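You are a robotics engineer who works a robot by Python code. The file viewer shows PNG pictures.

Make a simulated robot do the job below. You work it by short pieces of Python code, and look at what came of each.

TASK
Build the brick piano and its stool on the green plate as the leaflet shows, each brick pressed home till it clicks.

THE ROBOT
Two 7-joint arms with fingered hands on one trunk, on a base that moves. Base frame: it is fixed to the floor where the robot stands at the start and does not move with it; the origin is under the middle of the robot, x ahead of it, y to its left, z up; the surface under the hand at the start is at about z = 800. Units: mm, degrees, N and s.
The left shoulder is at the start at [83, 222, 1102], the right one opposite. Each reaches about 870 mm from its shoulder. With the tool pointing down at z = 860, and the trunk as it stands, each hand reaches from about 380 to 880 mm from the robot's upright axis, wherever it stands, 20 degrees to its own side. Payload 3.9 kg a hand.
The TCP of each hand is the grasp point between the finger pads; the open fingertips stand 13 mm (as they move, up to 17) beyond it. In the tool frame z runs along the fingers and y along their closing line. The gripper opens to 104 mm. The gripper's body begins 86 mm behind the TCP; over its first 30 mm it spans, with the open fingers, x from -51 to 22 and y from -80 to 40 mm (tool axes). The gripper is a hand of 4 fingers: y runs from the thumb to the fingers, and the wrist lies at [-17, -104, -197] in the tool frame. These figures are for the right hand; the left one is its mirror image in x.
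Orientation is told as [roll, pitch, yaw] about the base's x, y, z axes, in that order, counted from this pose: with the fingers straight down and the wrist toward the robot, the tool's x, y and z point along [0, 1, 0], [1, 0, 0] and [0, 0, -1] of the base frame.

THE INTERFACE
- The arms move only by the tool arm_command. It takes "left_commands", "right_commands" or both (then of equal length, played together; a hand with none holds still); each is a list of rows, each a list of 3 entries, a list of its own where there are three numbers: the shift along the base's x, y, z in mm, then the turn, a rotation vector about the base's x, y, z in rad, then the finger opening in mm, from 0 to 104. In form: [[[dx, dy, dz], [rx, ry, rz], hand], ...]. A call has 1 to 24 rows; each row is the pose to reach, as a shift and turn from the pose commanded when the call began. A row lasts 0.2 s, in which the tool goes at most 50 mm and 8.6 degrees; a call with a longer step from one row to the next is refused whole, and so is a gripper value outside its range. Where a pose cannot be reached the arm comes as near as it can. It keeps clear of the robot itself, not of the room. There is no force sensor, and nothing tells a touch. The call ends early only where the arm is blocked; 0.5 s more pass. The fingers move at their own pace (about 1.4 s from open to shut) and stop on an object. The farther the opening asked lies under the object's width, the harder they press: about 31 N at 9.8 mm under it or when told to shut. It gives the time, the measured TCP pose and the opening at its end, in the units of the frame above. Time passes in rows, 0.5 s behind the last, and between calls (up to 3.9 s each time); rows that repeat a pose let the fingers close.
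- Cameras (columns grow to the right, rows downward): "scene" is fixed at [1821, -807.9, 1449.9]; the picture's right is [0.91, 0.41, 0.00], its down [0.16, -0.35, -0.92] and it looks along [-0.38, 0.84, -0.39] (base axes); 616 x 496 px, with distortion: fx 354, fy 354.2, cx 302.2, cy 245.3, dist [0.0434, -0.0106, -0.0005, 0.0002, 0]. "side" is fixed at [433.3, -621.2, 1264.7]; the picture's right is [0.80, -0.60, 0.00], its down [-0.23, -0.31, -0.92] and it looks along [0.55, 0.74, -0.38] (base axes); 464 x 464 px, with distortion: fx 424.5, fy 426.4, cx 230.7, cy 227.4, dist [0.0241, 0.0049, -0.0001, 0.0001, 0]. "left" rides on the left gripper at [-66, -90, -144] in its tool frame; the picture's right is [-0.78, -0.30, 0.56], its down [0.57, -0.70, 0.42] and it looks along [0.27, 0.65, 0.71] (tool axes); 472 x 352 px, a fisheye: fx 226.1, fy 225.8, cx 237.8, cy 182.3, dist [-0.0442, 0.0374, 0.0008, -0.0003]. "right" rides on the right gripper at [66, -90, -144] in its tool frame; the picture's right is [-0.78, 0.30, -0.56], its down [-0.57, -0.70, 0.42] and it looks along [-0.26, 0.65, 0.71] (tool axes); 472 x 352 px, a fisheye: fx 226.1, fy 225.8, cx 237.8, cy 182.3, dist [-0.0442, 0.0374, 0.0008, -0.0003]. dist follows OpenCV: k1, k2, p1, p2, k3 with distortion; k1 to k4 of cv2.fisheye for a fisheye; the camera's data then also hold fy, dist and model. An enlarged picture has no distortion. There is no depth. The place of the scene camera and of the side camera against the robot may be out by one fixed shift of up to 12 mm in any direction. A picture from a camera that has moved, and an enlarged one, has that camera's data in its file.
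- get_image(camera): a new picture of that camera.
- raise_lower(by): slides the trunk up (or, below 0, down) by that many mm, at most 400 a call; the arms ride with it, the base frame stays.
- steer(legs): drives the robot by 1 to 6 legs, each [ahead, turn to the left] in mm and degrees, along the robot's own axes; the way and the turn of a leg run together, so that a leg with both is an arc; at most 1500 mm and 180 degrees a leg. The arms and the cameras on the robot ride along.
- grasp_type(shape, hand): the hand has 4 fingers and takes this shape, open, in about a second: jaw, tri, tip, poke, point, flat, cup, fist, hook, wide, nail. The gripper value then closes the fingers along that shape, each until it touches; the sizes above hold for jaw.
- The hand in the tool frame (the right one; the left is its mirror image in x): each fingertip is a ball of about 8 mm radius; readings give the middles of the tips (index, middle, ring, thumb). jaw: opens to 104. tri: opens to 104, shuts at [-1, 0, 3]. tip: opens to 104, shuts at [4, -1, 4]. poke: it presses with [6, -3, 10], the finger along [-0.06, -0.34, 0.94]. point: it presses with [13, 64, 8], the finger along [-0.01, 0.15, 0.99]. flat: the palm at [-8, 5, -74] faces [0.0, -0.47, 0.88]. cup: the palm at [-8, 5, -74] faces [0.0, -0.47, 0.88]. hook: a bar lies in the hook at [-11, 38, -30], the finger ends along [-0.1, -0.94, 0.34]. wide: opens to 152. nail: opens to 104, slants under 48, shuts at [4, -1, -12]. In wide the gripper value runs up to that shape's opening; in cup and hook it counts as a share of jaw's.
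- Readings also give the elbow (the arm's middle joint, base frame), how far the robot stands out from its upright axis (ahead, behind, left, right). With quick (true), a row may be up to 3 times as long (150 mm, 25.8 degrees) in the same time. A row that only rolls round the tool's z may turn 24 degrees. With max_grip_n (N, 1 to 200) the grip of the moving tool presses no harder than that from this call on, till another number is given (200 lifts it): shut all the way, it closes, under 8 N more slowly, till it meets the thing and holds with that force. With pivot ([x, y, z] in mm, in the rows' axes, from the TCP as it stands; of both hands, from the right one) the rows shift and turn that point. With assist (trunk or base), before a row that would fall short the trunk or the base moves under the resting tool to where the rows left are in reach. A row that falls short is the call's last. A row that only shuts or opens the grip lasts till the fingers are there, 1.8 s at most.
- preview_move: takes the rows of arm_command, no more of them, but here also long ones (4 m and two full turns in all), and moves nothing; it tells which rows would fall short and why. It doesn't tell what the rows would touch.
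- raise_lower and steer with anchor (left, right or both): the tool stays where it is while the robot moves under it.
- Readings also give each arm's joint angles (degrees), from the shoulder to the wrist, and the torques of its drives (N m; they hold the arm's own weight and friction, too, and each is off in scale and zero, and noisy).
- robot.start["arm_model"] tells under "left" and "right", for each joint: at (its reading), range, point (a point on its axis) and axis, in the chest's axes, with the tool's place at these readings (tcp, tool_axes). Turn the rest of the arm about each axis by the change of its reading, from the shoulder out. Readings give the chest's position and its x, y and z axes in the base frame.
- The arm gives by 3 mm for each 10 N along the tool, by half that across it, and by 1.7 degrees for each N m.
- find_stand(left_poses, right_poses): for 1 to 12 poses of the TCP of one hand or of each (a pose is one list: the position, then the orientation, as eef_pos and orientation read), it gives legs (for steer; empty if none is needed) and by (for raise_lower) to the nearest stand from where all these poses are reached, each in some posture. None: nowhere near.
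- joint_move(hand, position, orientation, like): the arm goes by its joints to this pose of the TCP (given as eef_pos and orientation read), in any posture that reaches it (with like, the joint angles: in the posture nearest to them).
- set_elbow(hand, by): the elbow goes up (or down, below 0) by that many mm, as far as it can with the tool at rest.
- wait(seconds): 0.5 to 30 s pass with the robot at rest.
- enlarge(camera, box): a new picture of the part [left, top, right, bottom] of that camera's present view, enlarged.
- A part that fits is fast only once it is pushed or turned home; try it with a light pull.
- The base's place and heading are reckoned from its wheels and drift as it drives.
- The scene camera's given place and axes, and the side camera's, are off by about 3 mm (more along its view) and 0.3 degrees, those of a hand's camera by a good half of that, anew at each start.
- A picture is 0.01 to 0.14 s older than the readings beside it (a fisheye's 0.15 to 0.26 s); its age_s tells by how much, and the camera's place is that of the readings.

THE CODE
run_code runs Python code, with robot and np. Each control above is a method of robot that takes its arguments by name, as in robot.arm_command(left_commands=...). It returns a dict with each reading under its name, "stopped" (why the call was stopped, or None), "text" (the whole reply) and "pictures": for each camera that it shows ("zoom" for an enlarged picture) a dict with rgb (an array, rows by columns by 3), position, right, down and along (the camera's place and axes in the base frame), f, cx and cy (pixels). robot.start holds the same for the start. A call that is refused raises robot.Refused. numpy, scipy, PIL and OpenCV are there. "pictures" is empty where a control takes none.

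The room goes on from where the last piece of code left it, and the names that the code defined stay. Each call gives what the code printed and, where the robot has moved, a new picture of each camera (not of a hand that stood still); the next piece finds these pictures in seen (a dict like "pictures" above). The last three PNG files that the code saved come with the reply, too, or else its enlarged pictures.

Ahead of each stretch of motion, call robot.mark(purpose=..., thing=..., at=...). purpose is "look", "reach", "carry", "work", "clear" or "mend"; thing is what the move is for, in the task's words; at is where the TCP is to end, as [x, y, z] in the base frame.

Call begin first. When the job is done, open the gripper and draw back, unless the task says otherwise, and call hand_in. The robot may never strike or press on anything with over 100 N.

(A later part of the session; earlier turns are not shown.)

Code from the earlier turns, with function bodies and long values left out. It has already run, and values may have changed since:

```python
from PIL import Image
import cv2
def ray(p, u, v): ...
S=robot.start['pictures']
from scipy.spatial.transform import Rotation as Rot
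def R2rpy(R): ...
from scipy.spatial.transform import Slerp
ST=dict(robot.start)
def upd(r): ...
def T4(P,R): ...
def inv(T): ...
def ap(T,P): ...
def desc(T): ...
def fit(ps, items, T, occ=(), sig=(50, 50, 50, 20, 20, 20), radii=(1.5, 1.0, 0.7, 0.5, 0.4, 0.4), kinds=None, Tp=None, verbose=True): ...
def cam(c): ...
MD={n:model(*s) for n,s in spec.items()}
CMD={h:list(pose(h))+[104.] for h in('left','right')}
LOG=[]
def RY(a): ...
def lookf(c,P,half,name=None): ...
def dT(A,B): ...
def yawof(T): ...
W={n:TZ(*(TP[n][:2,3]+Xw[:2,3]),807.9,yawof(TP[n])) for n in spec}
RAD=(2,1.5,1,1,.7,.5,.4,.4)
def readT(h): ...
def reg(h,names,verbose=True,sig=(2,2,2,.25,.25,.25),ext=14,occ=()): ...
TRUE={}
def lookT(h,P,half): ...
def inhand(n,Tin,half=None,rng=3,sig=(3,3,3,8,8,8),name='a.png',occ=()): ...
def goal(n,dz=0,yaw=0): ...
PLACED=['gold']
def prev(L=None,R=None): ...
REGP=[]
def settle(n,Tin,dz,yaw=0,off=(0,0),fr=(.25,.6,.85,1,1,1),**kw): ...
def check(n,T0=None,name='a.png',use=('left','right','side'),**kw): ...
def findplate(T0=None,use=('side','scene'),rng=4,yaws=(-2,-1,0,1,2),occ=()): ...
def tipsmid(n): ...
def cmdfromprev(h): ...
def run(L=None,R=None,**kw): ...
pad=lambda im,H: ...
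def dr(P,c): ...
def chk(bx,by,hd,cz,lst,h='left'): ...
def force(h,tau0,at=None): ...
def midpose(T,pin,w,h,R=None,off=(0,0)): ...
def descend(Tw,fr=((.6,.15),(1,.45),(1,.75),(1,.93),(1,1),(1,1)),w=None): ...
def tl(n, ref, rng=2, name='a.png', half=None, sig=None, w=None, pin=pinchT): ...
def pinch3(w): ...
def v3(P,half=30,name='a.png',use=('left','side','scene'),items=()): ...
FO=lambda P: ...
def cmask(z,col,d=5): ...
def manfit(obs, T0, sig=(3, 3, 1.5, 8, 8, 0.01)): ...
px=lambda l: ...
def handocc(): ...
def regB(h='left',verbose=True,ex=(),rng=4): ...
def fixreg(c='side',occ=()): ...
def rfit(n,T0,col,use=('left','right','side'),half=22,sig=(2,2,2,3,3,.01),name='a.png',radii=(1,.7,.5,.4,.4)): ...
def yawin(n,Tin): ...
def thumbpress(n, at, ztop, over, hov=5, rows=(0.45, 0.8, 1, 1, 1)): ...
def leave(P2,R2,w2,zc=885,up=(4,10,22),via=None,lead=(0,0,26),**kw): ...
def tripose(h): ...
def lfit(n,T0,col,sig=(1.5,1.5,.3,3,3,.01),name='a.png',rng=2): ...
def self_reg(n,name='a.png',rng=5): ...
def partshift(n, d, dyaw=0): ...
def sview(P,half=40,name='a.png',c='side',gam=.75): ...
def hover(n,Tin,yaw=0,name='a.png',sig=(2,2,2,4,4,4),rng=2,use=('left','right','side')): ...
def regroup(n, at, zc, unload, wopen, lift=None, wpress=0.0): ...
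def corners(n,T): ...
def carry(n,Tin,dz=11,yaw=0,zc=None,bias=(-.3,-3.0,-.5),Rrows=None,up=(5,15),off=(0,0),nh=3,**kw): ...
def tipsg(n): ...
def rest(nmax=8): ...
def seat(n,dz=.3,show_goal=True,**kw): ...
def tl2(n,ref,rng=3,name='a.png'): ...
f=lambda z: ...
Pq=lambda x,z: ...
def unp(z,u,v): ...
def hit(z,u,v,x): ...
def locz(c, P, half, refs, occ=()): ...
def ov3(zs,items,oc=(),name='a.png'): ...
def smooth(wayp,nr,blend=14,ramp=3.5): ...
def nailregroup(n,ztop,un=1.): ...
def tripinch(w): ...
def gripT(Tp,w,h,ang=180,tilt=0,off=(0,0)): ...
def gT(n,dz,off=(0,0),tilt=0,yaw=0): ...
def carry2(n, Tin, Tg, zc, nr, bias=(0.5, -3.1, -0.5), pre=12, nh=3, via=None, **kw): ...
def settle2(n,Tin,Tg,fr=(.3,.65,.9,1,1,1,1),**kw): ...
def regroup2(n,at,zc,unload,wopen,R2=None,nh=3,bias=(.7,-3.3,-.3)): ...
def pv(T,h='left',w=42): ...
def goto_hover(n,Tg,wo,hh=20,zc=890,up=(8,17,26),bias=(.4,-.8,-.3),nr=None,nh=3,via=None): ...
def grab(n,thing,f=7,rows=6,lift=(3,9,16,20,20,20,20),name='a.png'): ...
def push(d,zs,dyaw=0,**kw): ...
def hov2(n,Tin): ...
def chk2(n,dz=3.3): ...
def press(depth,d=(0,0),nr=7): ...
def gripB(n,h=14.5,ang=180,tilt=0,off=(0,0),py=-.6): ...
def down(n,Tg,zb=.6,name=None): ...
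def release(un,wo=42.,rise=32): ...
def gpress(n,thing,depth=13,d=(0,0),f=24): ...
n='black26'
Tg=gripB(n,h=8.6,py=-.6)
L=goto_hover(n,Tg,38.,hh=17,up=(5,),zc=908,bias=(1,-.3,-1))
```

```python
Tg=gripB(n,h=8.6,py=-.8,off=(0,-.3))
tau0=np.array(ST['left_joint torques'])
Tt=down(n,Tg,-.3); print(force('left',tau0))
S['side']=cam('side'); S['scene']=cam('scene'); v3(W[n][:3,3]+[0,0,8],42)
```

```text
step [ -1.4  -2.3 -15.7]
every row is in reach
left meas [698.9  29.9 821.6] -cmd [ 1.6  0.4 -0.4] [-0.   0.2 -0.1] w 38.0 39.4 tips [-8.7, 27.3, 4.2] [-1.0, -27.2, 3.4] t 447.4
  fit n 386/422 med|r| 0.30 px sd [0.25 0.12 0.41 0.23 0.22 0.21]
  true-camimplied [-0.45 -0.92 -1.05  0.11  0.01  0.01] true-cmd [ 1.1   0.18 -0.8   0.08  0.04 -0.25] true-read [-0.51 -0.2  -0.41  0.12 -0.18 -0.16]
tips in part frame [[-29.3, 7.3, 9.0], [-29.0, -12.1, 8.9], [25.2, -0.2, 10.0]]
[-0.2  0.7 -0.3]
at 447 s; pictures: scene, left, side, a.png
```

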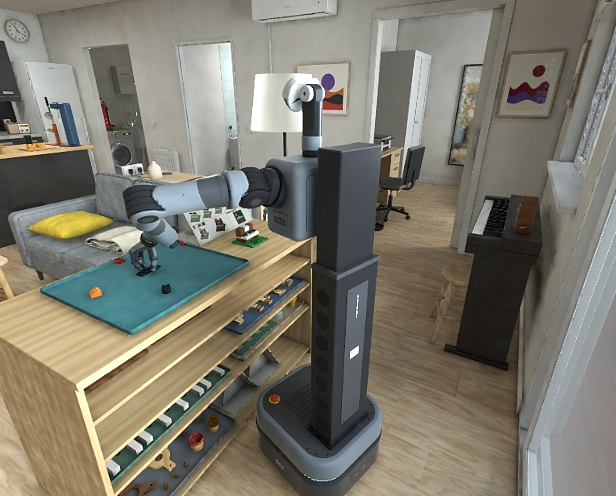

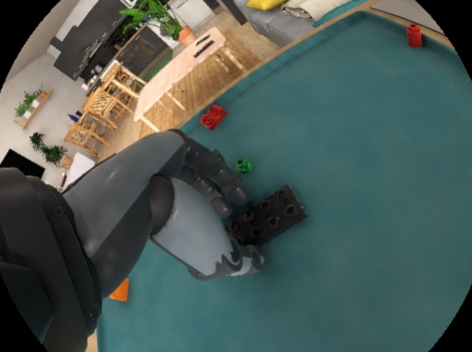

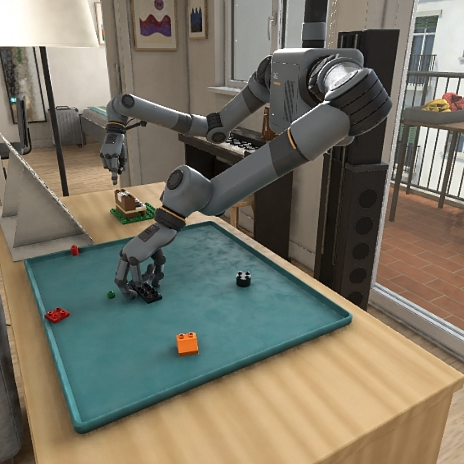

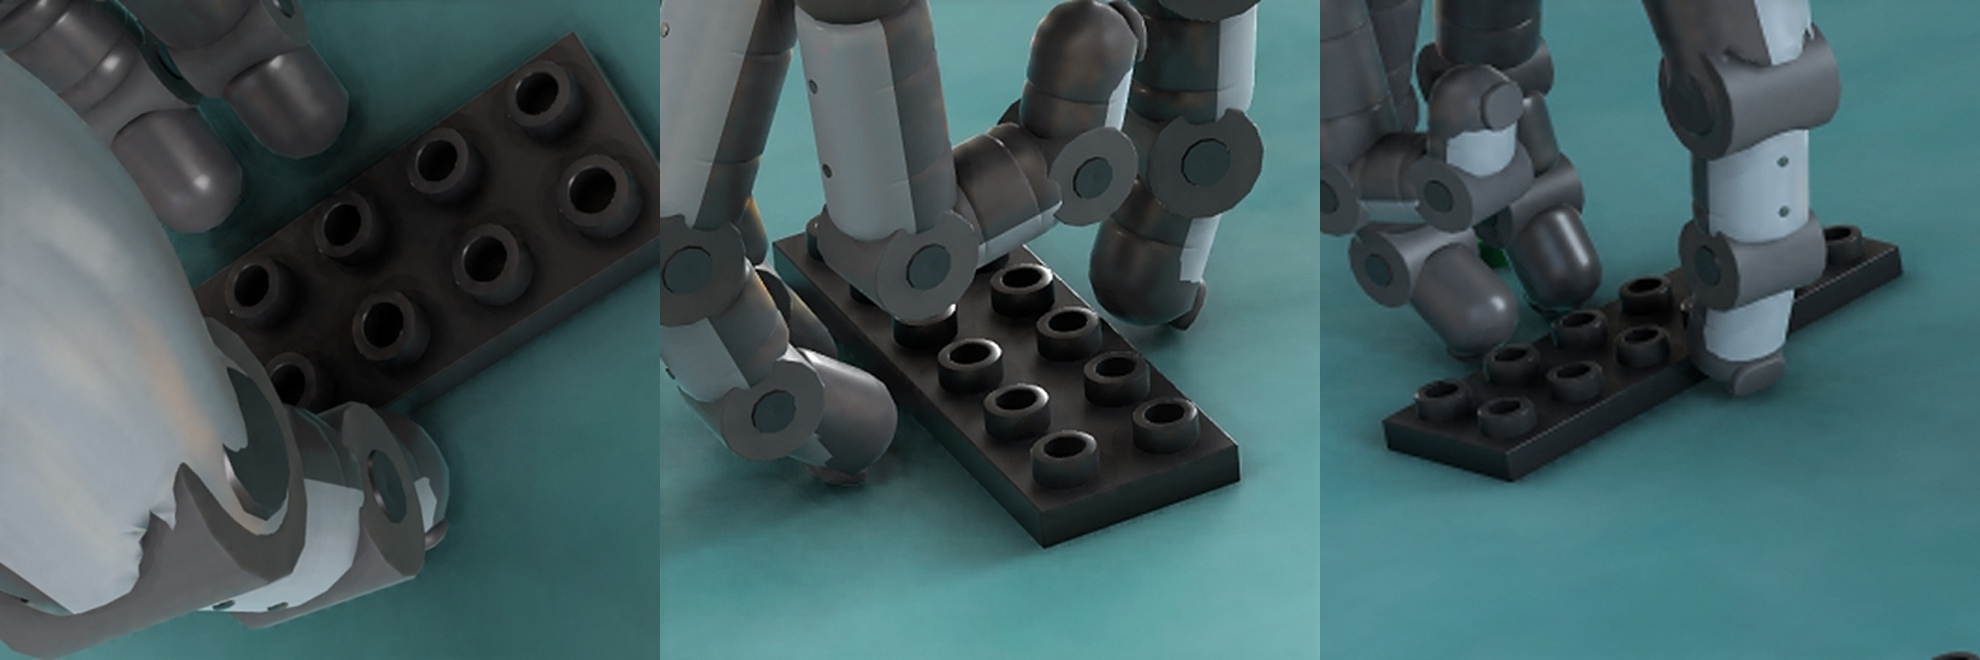

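```python
P,R_,w=CMD['left']; d=np.array([1.2,1.0,-.9])
run([(P+d,R_,38.)]+[(P+d,R_,0.)]*7,max_grip_n=6)
Tt=self_reg(n,name=None); print(ST['left_fingertips'])
S['side']=cam('side'); S['scene']=cam('scene'); v3(W[n][:3,3]+[0,0,8],42)
```

```text
left meas [700.   32.1 821.5] -cmd [1.5 1.6 0.4] [-0.   0.3 -0.2] w 0.0 23.8 tips [-8.5, 18.6, 4.4] [-0.3, -21.9, 3.1] t 449.5
  fit n 369/402 med|r| 0.37 px sd [0.27 0.14 0.44 0.23 0.23 0.22]
  true-camimplied [-2.23  0.94 -1.46  0.08  0.05 -0.73] true-cmd [ 0.87  0.3   0.75  0.    0.21 -0.92] true-read [-0.63 -1.28  0.34  0.05 -0.11 -0.72]
tips in part frame [[-19.5, 8.4, 9.5], [-20.4, -11.6, 9.3], [20.9, -0.1, 10.8]]
[[-8.5, 18.6, 4.4], [11.5, 19.3, 4.7], [29.4, -6.2, -61.5], [-0.3, -21.9, 3.1]]
at 450 s; pictures: scene, left, side, a.png
```

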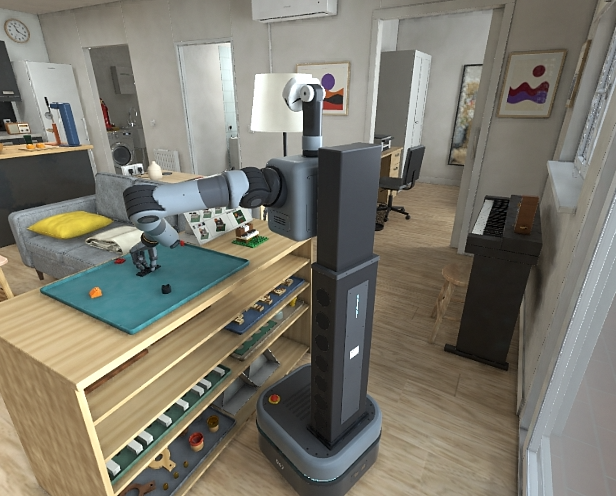

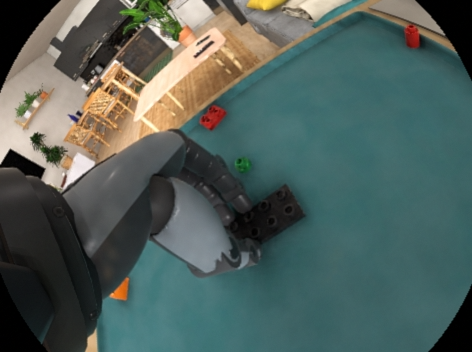

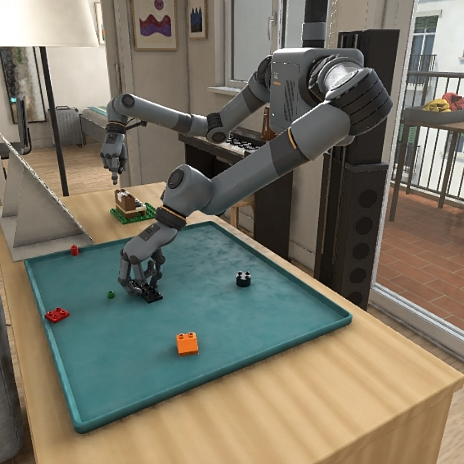

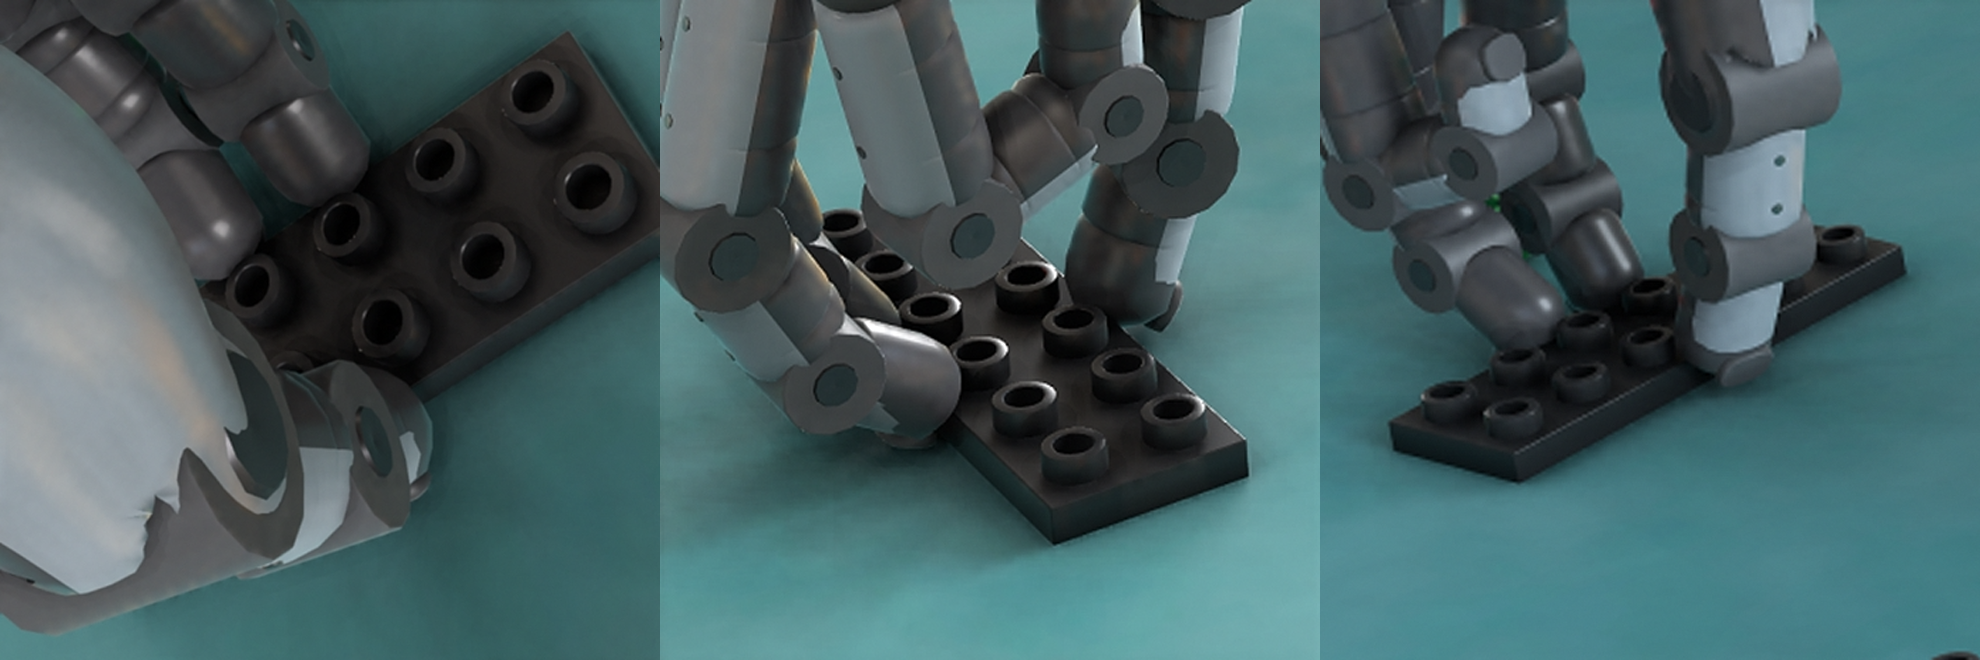

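```python
import os,glob,time
fs=sorted(glob.glob('*'),key=os.path.getmtime); print(os.getcwd(),len(fs)); print(fs[-30:]); print(fs[:10])
```

```text
/workdir/runs/start0 12
['now.json', 'printed.txt', 'leaf.png', 'd.png', 'e.png', 'v_left.png', 'v_right.png', 'v_scene.png', 'c.png', 'b.png', 'a.png', 'pics']
['now.json', 'printed.txt', 'leaf.png', 'd.png', 'e.png', 'v_left.png', 'v_right.png', 'v_scene.png', 'c.png', 'b.png']
at 450 s; pictures: none, as the robot has not moved
```

```python
fs=sorted(os.listdir('pics')); print(len(fs),fs[:6],fs[-6:])
ent=[(round(s['time'],1),s.get('text','')) for h,P,R_,w,Pm,Rm,s in LOG if h=='left' and 233<s['time']<242]
for t,x in ent: print(t,x[-400:].replace('\n',' | '))
```

```text
5116 ['000_left.json', '000_left.png', '000_right.json', '000_right.png', '000_scene.json', '000_scene.png'] ['996_scene.json', '996_scene.png', '996_side.json', '996_side.png', '999_left.json', '999_left.png']
233.3 2.4, 8.23, 7.83, 8.01, -0.12, 0.33, -0.03] | right_elbow: [1254.3, 651.9, 1009.7] | left joints allow a turn about the tool's z of: [220.0, -100.0] | trunk travel left (down, up): [-651.0, 289.0] | robot x, y, heading: [1363.2, 226.1, 160.8] | stands out: [670.0, 235.0, 518.0, 440.0] | chest position: [1363.6, 225.3, 1198.4] | chest axes: [[-0.9436, 0.331, 0.0], [-0.331, -0.9436, 0.0001], [0.0001, 0.0001, 1.0]]
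234.0 8.26, 7.83, 8.34, -0.11, 0.35, -0.02] | right_elbow: [1254.3, 651.9, 1009.7] | left joints allow a turn about the tool's z of: [220.0, -100.0] | trunk travel left (down, up): [-651.0, 289.0] | robot x, y, heading: [1363.2, 226.1, 160.8] | stands out: [670.0, 235.0, 518.0, 440.0] | chest position: [1363.7, 225.4, 1198.4] | chest axes: [[-0.9436, 0.3311, 0.0001], [-0.3311, -0.9436, 0.0002], [0.0002, 0.0002, 1.0]]
236.5 .4, 8.07, 8.29, 8.16, -0.18, 0.34, 0.03] | right_elbow: [1254.3, 651.9, 1009.7] | left joints allow a turn about the tool's z of: [220.0, -100.0] | trunk travel left (down, up): [-651.0, 289.0] | robot x, y, heading: [1363.2, 226.1, 160.8] | stands out: [670.0, 235.0, 520.0, 439.0] | chest position: [1363.4, 225.3, 1198.4] | chest axes: [[-0.9436, 0.331, -0.0002], [-0.331, -0.9436, 0.0], [-0.0002, 0.0001, 1.0]]
238.8 ques: [12.6, 8.36, 7.92, 8.11, -0.1, 0.38, -0.02] | right_elbow: [1254.3, 651.9, 1009.7] | left joints allow a turn about the tool's z of: [220.0, -100.0] | trunk travel left (down, up): [-651.0, 289.0] | robot x, y, heading: [1363.2, 226.1, 160.8] | stands out: [670.0, 235.0, 516.0, 439.0] | chest position: [1363.6, 225.2, 1198.4] | chest axes: [[-0.9437, 0.3309, 0.0], [-0.3309, -0.9437, 0.0], [0.0, 0.0, 1.0]]
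240.7 , 8.39, 7.88, 8.31, -0.14, 0.33, -0.02] | right_elbow: [1254.3, 651.9, 1009.7] | left joints allow a turn about the tool's z of: [220.0, -100.0] | trunk travel left (down, up): [-651.0, 289.0] | robot x, y, heading: [1363.2, 226.1, 160.8] | stands out: [670.0, 235.0, 517.0, 440.0] | chest position: [1363.8, 225.3, 1198.4] | chest axes: [[-0.9436, 0.331, 0.0002], [-0.331, -0.9436, 0.0002], [0.0002, 0.0001, 1.0]]
241.8 , 8.23, 8.06, 7.92, -0.14, 0.41, -0.02] | right_elbow: [1254.3, 651.9, 1009.7] | left joints allow a turn about the tool's z of: [220.0, -70.0] | trunk travel left (down, up): [-651.0, 289.0] | robot x, y, heading: [1363.2, 226.1, 160.8] | stands out: [670.0, 235.0, 519.0, 439.0] | chest position: [1363.4, 225.3, 1198.4] | chest axes: [[-0.9437, 0.3309, -0.0002], [-0.3309, -0.9437, 0.0], [-0.0002, 0.0001, 1.0]]
at 450 s; pictures: none, as the robot has not moved
```

```python
import re,json
for h,P,R_,w,Pm,Rm,s in LOG:
    if h=='left' and (233<s['time']<242 or 189<s['time']<192 or 214<s['time']<216): print(round(s['time'],1),re.findall(r'\d+_\w+\.png',s.get('text','')))
print(open('pics/996_side.json').read()[:600])
```

```text
190.1 []
191.4 []
214.3 []
215.4 []
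233.3 []
234.0 []
236.5 []
238.8 []
240.7 []
241.8 []
{"position": [432.8, -621.5, 1264.7], "right": [0.8009, -0.5987, 0.0], "down": [-0.229, -0.3063, -0.924], "along": [0.5532, 0.74, -0.3825], "f": 424.5, "cx": 230.7, "cy": 227.4, "fy": 426.4, "dist": [0.0241, 0.0049, -0.0001, 0.0001, 0], "model": "radial", "age_s": 0.079}
at 450 s; pictures: none, as the robot has not moved
```

```python
c0=ap(T4([761.2,193.5,821.2],RY(165.3)),[-66,-90,-144]); out=[]
for f in os.listdir('pics'):
    if f.endswith('_left.json'):
        j=json.load(open('pics/'+f)); d=np.array(j['position'])-c0
        if np.linalg.norm(d[:2])<8 and -5<d[2]<20: out.append((int(f.split('_')[0]),d.round(1).tolist()))
out.sort(); print(out)
a0,a1=out[0][0],out[-1][0]+6
zz=[]
for f in os.listdir('pics'):
    if f.endswith('_zoom.json') and a0<=int(f.split('_')[0])<=a1:
        j=json.load(open('pics/'+f)); zz.append((int(f.split('_')[0]),int(j['position'][0])))
print(sorted(zz))
```

```text
[(1004, [-1.4, -1.7, 3.0]), (1009, [-1.4, -1.7, 3.0]), (1011, [-1.2, -2.0, 2.8]), (1016, [-1.2, -2.0, 2.8]), (1018, [-2.4, -2.0, 15.7]), (1023, [-2.4, -2.0, 15.7]), (1026, [-0.3, 0.5, -0.3]), (1030, [-0.3, 0.5, -0.3]), (1032, [1.2, -0.9, 1.5]), (1037, [1.2, -0.9, 1.5]), (1039, [0.2, 0.2, 14.1]), (1044, [0.2, 0.2, 14.1]), (1045, [0.2, 0.2, 14.1]), (1046, [0.2, 0.2, 14.1]), (1047, [0.2, 0.2, 14.1]), (1048, [0.2, 0.2, 14.1])]
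[(1005, 863), (1006, 863), (1008, 432), (1012, 863), (1013, 863), (1015, 432), (1019, 862), (1020, 862), (1022, 432), (1024, 862), (1027, 864), (1029, 432), (1033, 866), (1034, 866), (1036, 432), (1040, 865), (1041, 865), (1043, 432), (1049, 865), (1050, 865)]
at 450 s; pictures: none, as the robot has not moved
```

```python
ims=[cv2.resize(np.asarray(Image.open('pics/%d_zoom.png'%k).convert('RGB')),(660,660),interpolation=cv2.INTER_CUBIC) for k in(1015,1036,1043)]
Image.fromarray(np.hstack(ims)).save('a.png')
```

```text
at 450 s; pictures: a.png
```

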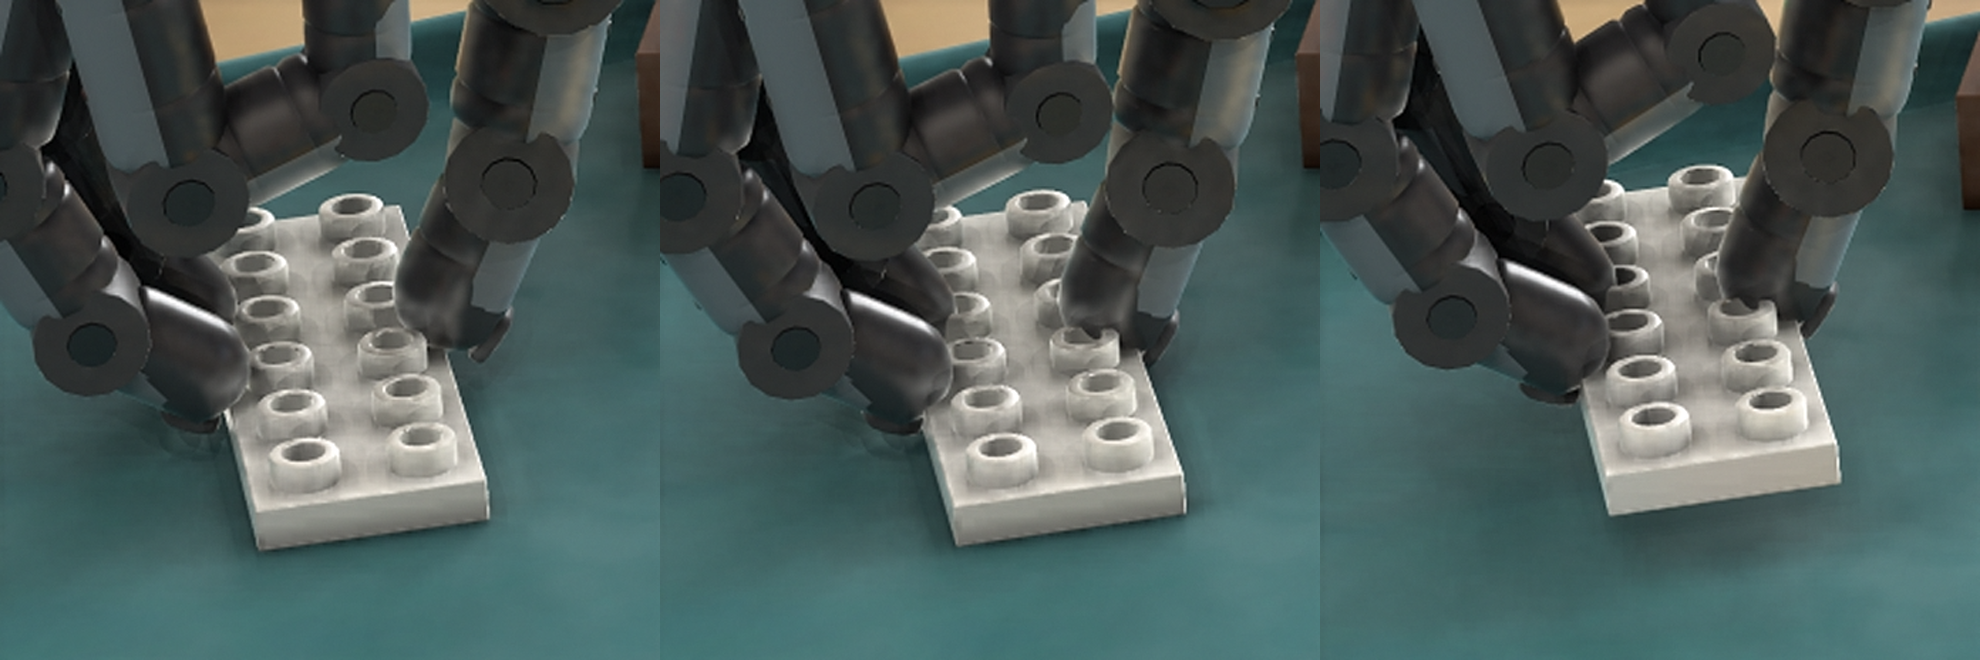

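```python
P,R_,w=CMD['left']
run([(P+[0,0,-1.2],R_,0.)]*5,max_grip_n=12)
Tt=self_reg(n,name=None); print(ST['left_fingertips'])
S['side']=cam('side'); S['scene']=cam('scene'); v3(W[n][:3,3]+[0,0,8],42)
```

```text
left meas [699.9  32.2 821.3] -cmd [1.4 1.7 1.4] [-0.   0.3 -0.2] w 0.0 23.8 tips [-8.5, 18.6, 4.4] [-0.3, -21.9, 3.1] t 450.6
  fit n 374/402 med|r| 0.36 px sd [0.27 0.14 0.44 0.23 0.23 0.22]
  true-camimplied [-2.28  0.88 -1.38  0.07  0.04 -0.74] true-cmd [ 0.85  0.44  1.88 -0.05  0.27 -0.93] true-read [-0.55 -1.24  0.47 -0.01 -0.05 -0.74]
tips in part frame [[-19.5, 8.5, 9.4], [-20.4, -11.5, 9.3], [20.9, -0.0, 10.8]]
[[-8.5, 18.6, 4.4], [11.5, 19.3, 4.7], [30.3, -5.4, -59.2], [-0.3, -21.9, 3.1]]
at 451 s; pictures: scene, side, a.png
```

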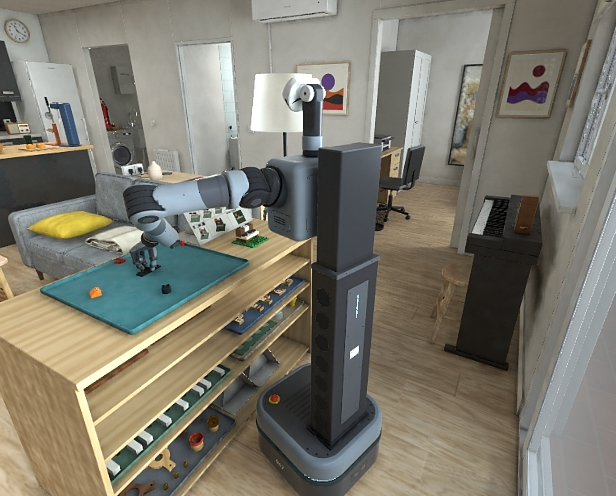

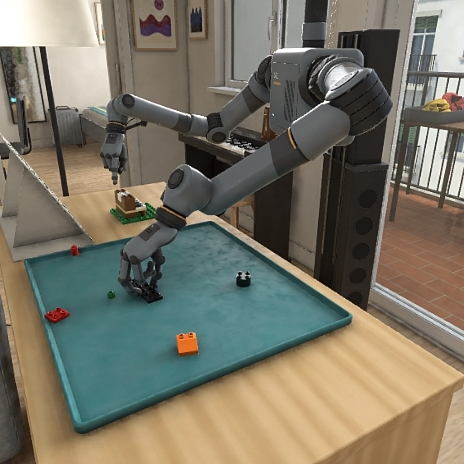

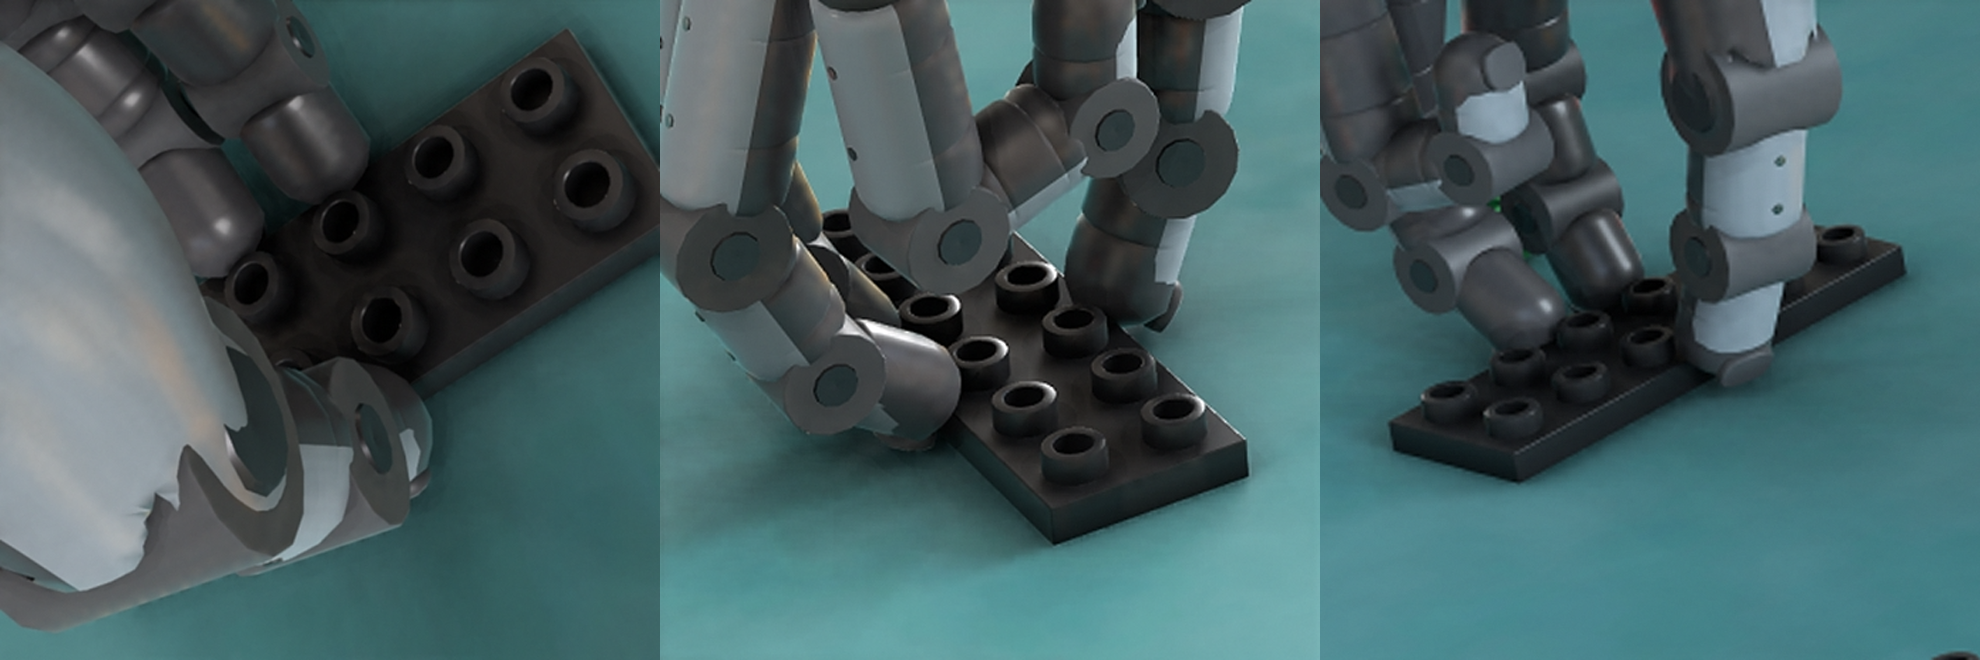

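```python
e=[x for x in LOG if x[0]=='left' and abs(x[6]['time']-284.7)<.15][0]; Tq=T4(e[1]+[.17,-2.9,0],e[2])
zq=lookf('side',ap(Tq,[10,5,-25]),60)   # same framing as my earlier picture of the knuckles
def hit2(u,v,x):
    o=ap(inv(Tq),np.array(zq['position'])); d=Tq[:3,:3].T@ray(zq,u/1.4,v/1.4); return (o+d*(x-o[0])/d[0]).round(1)
print('ring PIP',hit2(338,324,37),hit2(338,368,37),'middle PIP',hit2(243,338,20),hit2(240,376,20),'index DIP',hit2(225,375,-1),hit2(225,406,-1),'index PIP',hit2(132,297,-2),'ring DIP',hit2(447,238,37))
```

```text
ring PIP [ 37.   17.2 -35. ] [ 37.   18.2 -26.5] middle PIP [ 20.   28.3 -30.4] [ 20.   29.8 -23.2] index DIP [ -1.   22.4 -15.8] [-1.  23.2 -9.6] index PIP [ -2.   39.  -35.5] ring DIP [ 37.   -7.4 -46.2]
at 451 s; pictures: 2288_zoom.png
```

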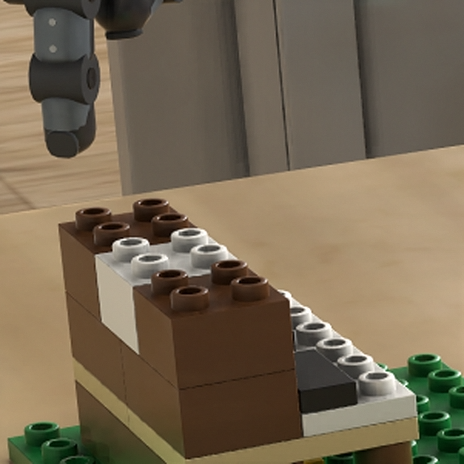

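```python
P,R_,w=CMD['left']
robot.mark(purpose='mend',thing='black 2x6 plate',at=[float(x) for x in P+[0,0,-16]])
run([(P+[0,0,1.8],R_,38.),(P+[0,0,2],R_,38.),(P+[0,0,10],R_,44.),(P+[0,0,20],R_,50.)],max_grip_n=10)
upd(robot.grasp_type(shape='nail',hand='left')); CMD['left'][2]=104.
P,R_,w=CMD['left']; R=RY(yawof(W[n])+180+8.5); Pt=W[n][:3,3]-R@np.array([-5,-1,0])-[1.2,.5,0]; Pt[2]=P[2]-4
robot.mark(purpose='reach',thing='black 2x6 plate',at=[float(Pt[0]),float(Pt[1]),804.])
sl=Slerp([0,1],Rot.from_matrix([R_,R]))
L=[(P+(Pt-P)*f,sl(f).as_matrix(),42.) for f in (.2,.5,.8,1,1,1,1)]; assert prev(L); run(L)
Tt=self_reg(n); print(ST['left_fingertips'])
```

```text
left meas [700.   32.6 838.1] -cmd [ 1.5  2.1 -1.8] [-0.   0.2 -0.2] w 50.0 47.8 tips [-10.1, 32.8, 3.9] [0.2, -33.9, 2.8] t 452.0
every row is in reach
left meas [701.6  26.5 834.5] -cmd [ 2.5  1.  -1.4] [ 0.3 -0.  -0. ] w 42.0 43.3 tips [-10.4, 27.9, -11.7] [-1.2, -30.3, -13.4] t 455.0
  fit n 483/530 med|r| 0.34 px sd [0.18 0.14 0.35 0.22 0.22 0.16]
  true-camimplied [-2.47 -0.52 -0.95  0.11  0.07 -1.02] true-cmd [ 1.33  0.62 -1.76  0.32  0.13 -1.05] true-read [-1.14 -0.37 -0.37  0.01  0.17 -1.  ]
tips in part frame [[-29.1, 1.6, 38.0], [4.7, -16.3, 72.6], [29.8, 0.1, 39.6]]
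[[-10.4, 27.9, -11.7], [11.6, -3.2, -46.4], [30.6, -7.1, -54.4], [-1.2, -30.3, -13.4]]
at 455 s; pictures: scene, left, side, a.png
```

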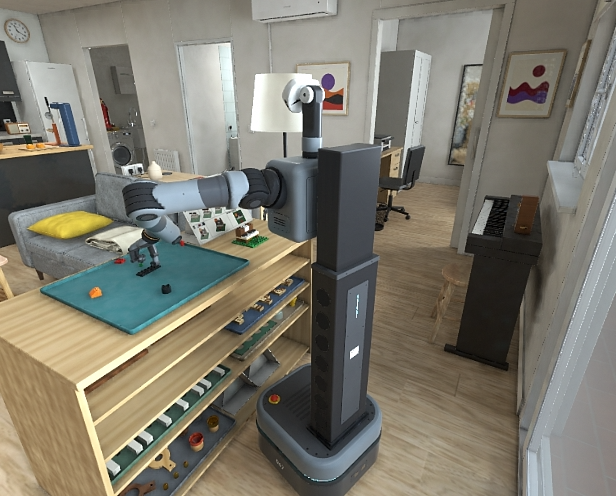

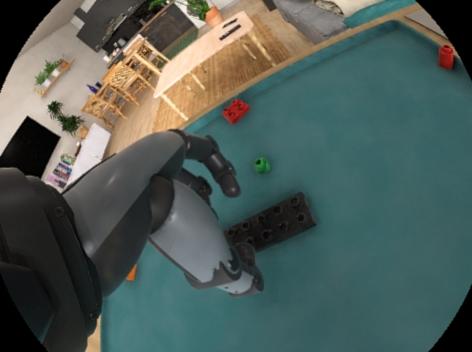

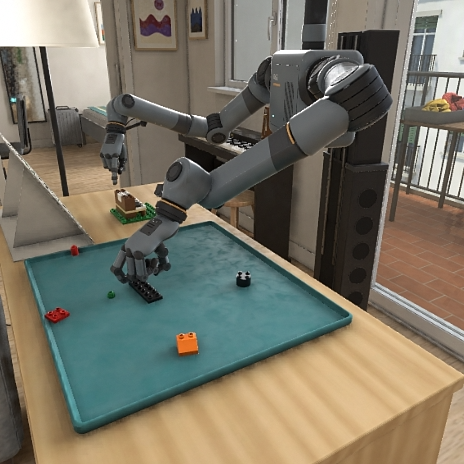

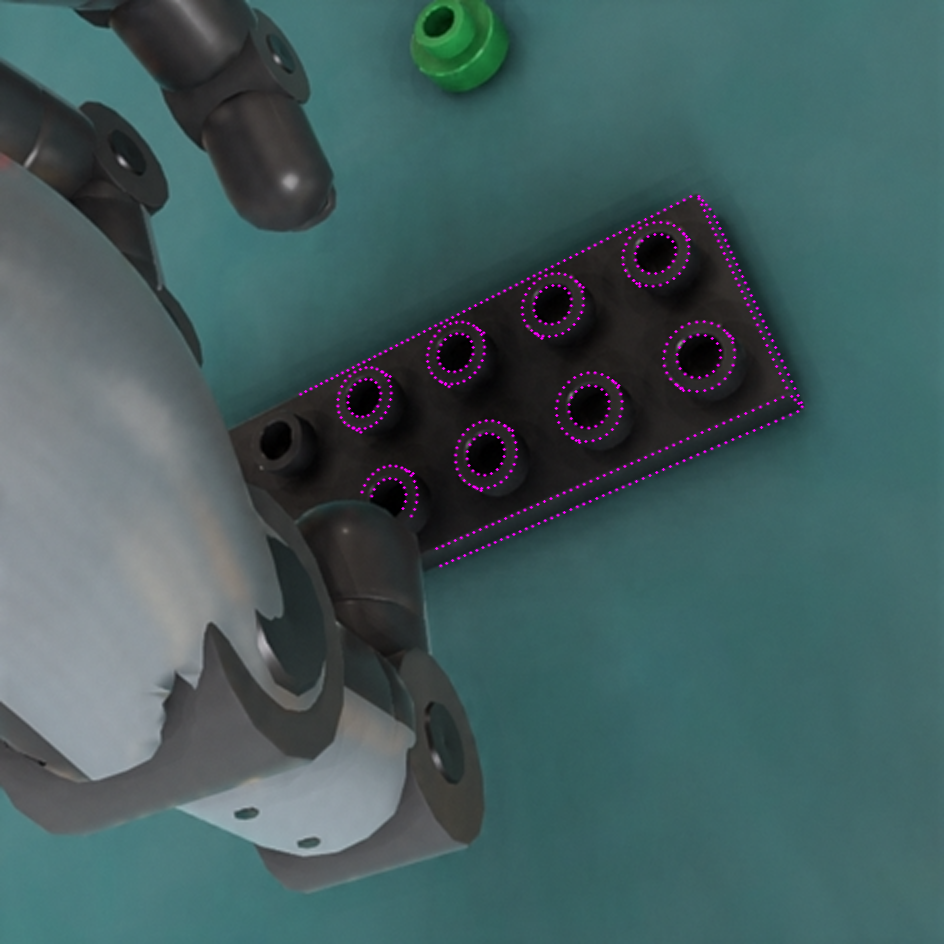

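```python
R=RY(yawof(W[n])+180+8.5)@Rot.from_euler('x',-1.8,degrees=True).as_matrix()
Tg=T4(ap(W[n],[0,0,7.6])-R@np.array([-5.2,-1.1,-12.5]),R)
tau0=np.array(ST['left_joint torques'])
L=descend(Tg,fr=((.7,.2),(1,.5),(1,.75),(1,.92),(1,1),(1,1),(1,1),(1,1)))
L=[(p+[0,0,-.6*min(1,(i+1)/4)],r,w) for i,(p,r,w) in enumerate(L)]
assert prev(L); run(L); print(force('left',tau0)); Tt=self_reg(n,name=None)
S['side']=cam('side'); S['scene']=cam('scene'); v3(W[n][:3,3]+[0,0,8],48)
```

```text
step [ -0.6  -0.4 -31.1]
every row is in reach
left meas [700.9  27.7 804.3] -cmd [2.3 2.6 0.1] [-0.   0.1 -0.2] w 42.0 42.6 tips [-10.4, 27.9, -11.7] [-1.2, -30.3, -13.4] t 456.7
[-2.1  0.6  0.3]
  fit n 401/470 med|r| 0.36 px sd [0.22 0.17 0.34 0.22 0.22 0.19]
  true-camimplied [-0.81  0.73 -1.7   0.05  0.03 -0.97] true-cmd [ 0.68  0.93 -0.97 -0.01  0.09 -1.07] true-read [-1.65 -1.67 -1.08 -0.01  0.02 -0.87]
tips in part frame [[-30.1, 1.3, 7.9], [5.0, -15.6, 41.7], [28.9, 0.8, 7.7]]
at 457 s; pictures: scene, left, side, a.png
```

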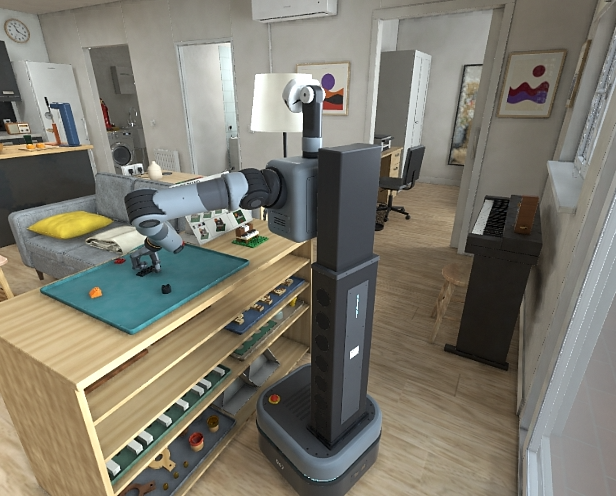

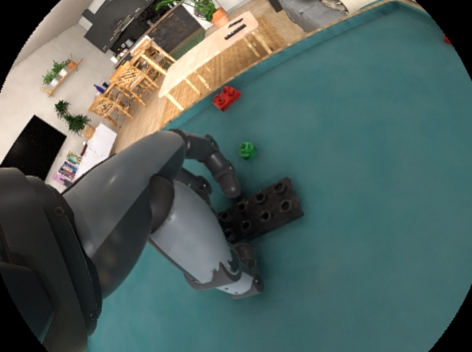

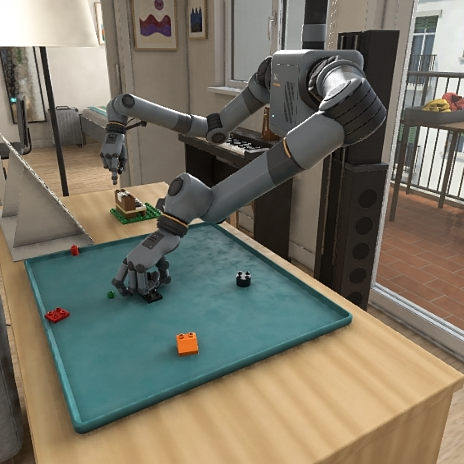

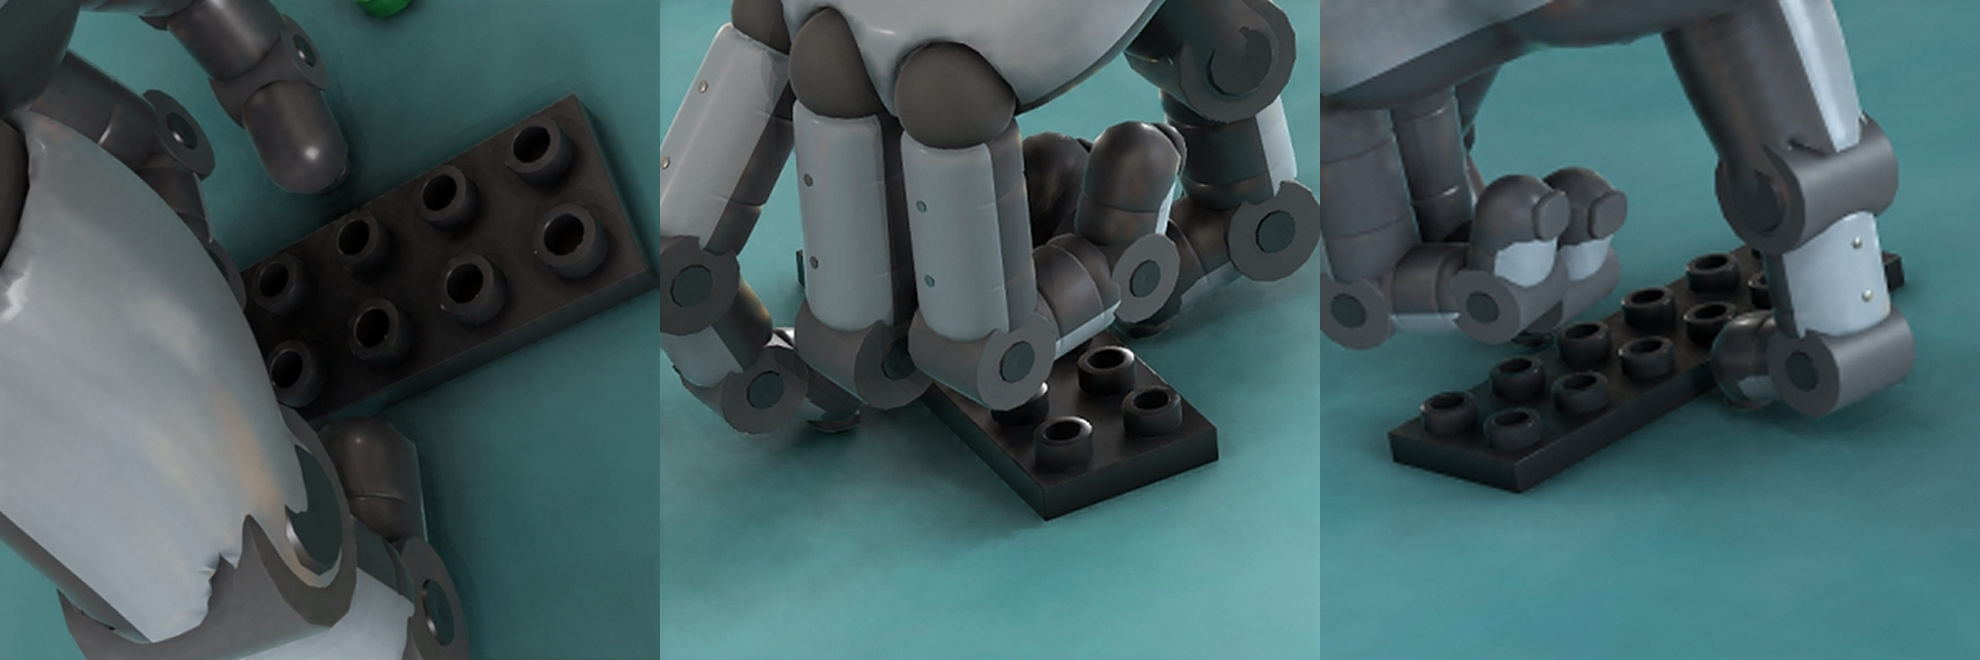

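```python
TinA=inv(Tt)@W[n]; b=TRUE['left']@inv(readT('left'))
P,R_,w=CMD['left']; d=np.array([.3,-.9,-.5])
run([(P+d,R_,42.)]+[(P+d,R_,0.)]*7,max_grip_n=5); print(ST['left_fingertips'])
robot.mark(purpose='carry',thing='black 2x6 plate',at=[float(x) for x in (goal(n,3)@inv(TinA))[:3,3]])
P,R_,w=CMD['left']
run([(P+[0,0,z],R_,0.) for z in (2,6,12,16,16,16,16)]); print(ST['left_fingertips'])
Tt=reg('left',['green','red22'],occ=[(handocc(),readT('left'))],sig=(3,3,2,.2,.2,.2))
Tin=inhand(n,TinA,name=None)
S['side']=cam('side'); S['scene']=cam('scene'); v3(W[n][:3,3]+[0,0,20],52,items=[(MD[n],Tt@Tin)])
```

```text
left meas [700.7  26.8 803.5] -cmd [ 1.8  2.6 -0.2] [-0.   0.2 -0.2] w 0.0 26.4 tips [-9.5, 19.3, -11.8] [0.3, -23.4, -12.9] t 459.2
[[-9.5, 19.3, -11.8], [11.5, -2.2, -55.2], [30.2, -5.2, -62.9], [0.3, -23.4, -12.9]]
left meas [700.4  25.7 818. ] -cmd [ 1.5  1.5 -1.7] [-0.   0.2 -0.2] w 0.0 25.5 tips [-9.5, 19.3, -11.8] [0.3, -23.4, -12.9] t 460.7
[[-9.5, 19.3, -11.8], [11.5, -2.2, -55.2], [30.2, -5.2, -62.9], [0.3, -23.4, -12.9]]
  fit n 419/426 med|r| 0.34 px sd [0.36 0.13 0.28 0.13 0.09 0.03]
  true-camimplied [-1.62 -0.36 -0.7   0.05  0.26 -0.03] true-cmd [-0.57  0.16 -2.79 -0.07  0.4  -0.09] true-read [-2.1  -1.33 -1.1  -0.04  0.24  0.11]
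  fit n 482/650 med|r| 0.34 px sd [0.2  0.17 0.28 0.41 0.42 0.24]
black26 [698.59  29.16 818.39  -4.     1.89   3.65] slip in tool axes [ 0.13  0.66  3.21 -2.15  3.68  0.23] tips [[-21.0, 1.1, 10.4], [22.7, -2.2, 11.2]]
at 461 s; pictures: scene, left, side, a.png
```

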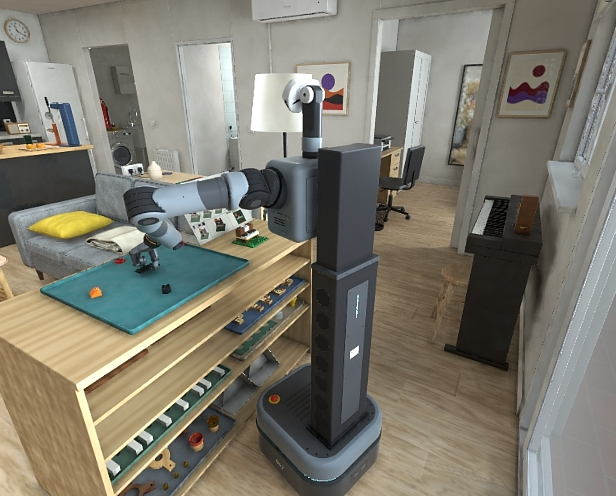

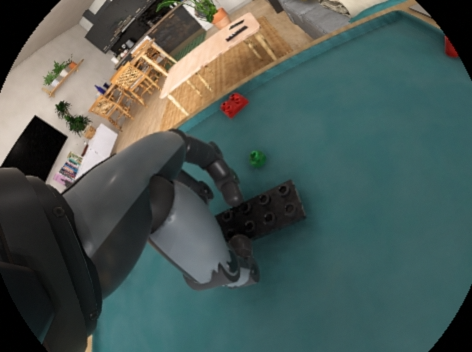

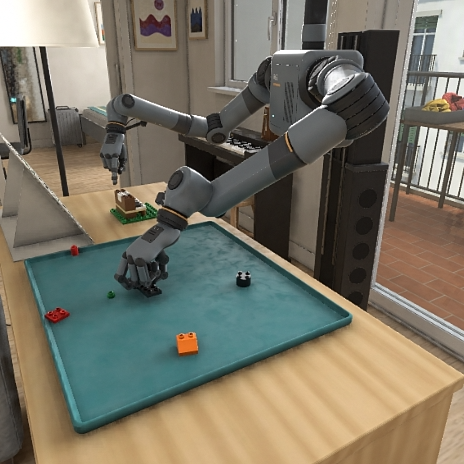

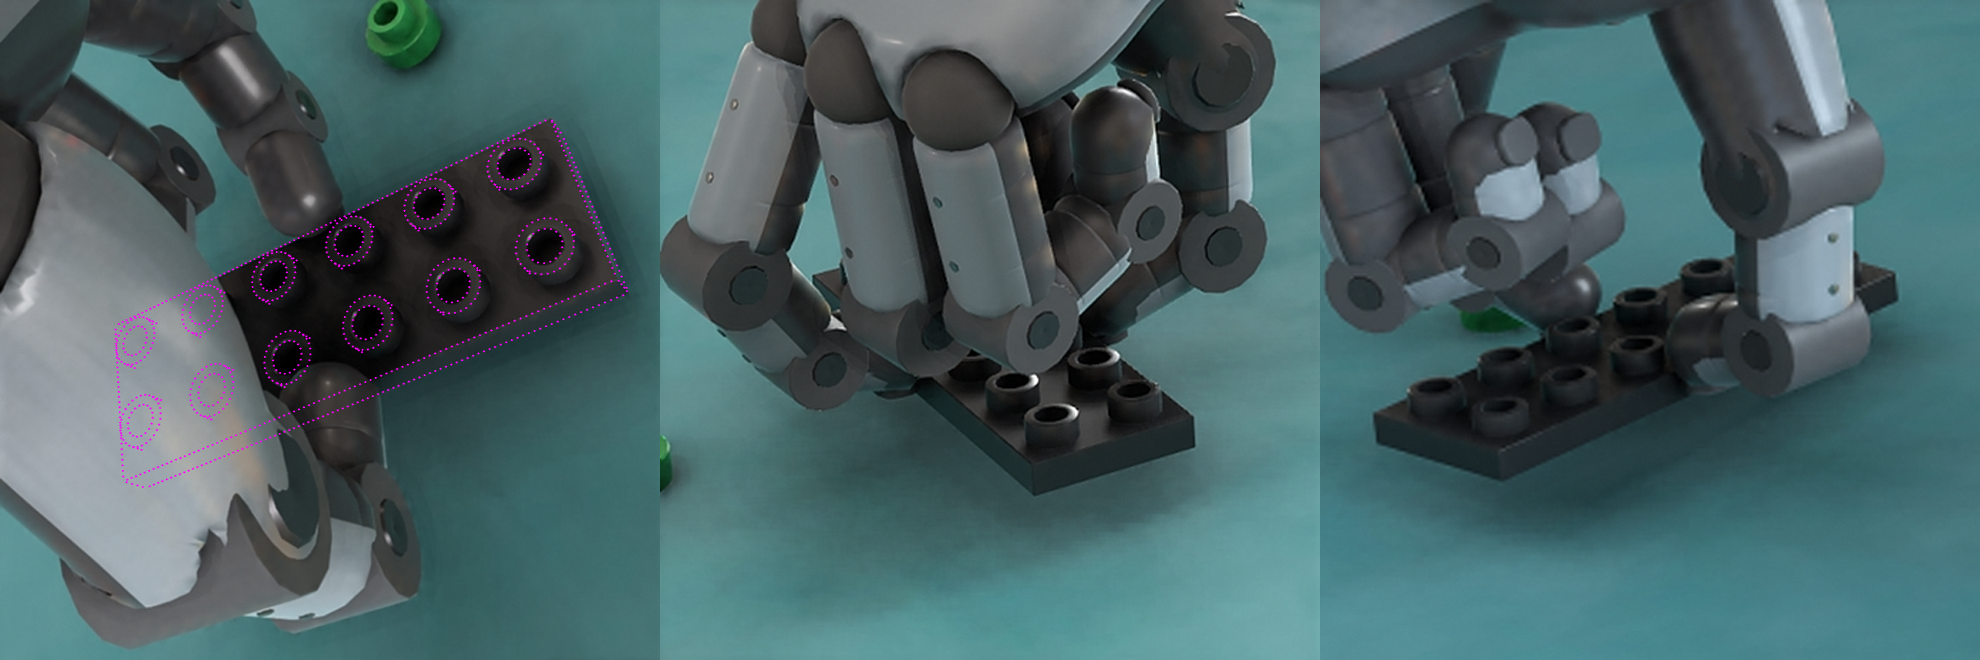

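```python
def tri3(n,Tin,refs,half):
    Tt=TRUE['left']; c0=(Tt@Tin)[:3,3]; oc=[(handocc(),Tt)]
    zs=[lookT('left',c0+[0,0,3],half)]+[locz(c,c0+[0,0,3],half,refs,occ=oc) for c in('side','scene')]
    T=fit(zs,MD[n],Tt@Tin,occ=oc,sig=(2,2,2,6,6,8),radii=RAD); print(desc(T)); Tn=inv(Tt)@T
    print('tips',ap(inv(Tn),np.array(ST['left_fingertips'])[[0,3]]).round(1).tolist(),'slip',dT(Tn,Tin)); ov3(zs,[(MD[n],T)],oc); return Tn
Tin=tri3(n,Tin,['red22','orange'],56)
def gap(z,uv): pass
print(dT(Tin,TinA))
```

```text
side local offset [ 3.79 -3.19 -0.01]
scene local offset [-0.36 -5.2   0.05]
  fit n 1191/1865 med|r| 0.52 px sd [0.05 0.05 0.04 0.08 0.17 0.07]
[699.01  29.72 819.08  -3.39   1.77   3.19]
tips [[-21.4, 0.6, 9.7], [22.3, -2.4, 10.4]] slip [-0.46 -0.51 -0.71  0.21 -0.6   0.46]
[-0.32  0.15  2.49 -1.95  3.07  0.68]
at 461 s; pictures: a.png
```

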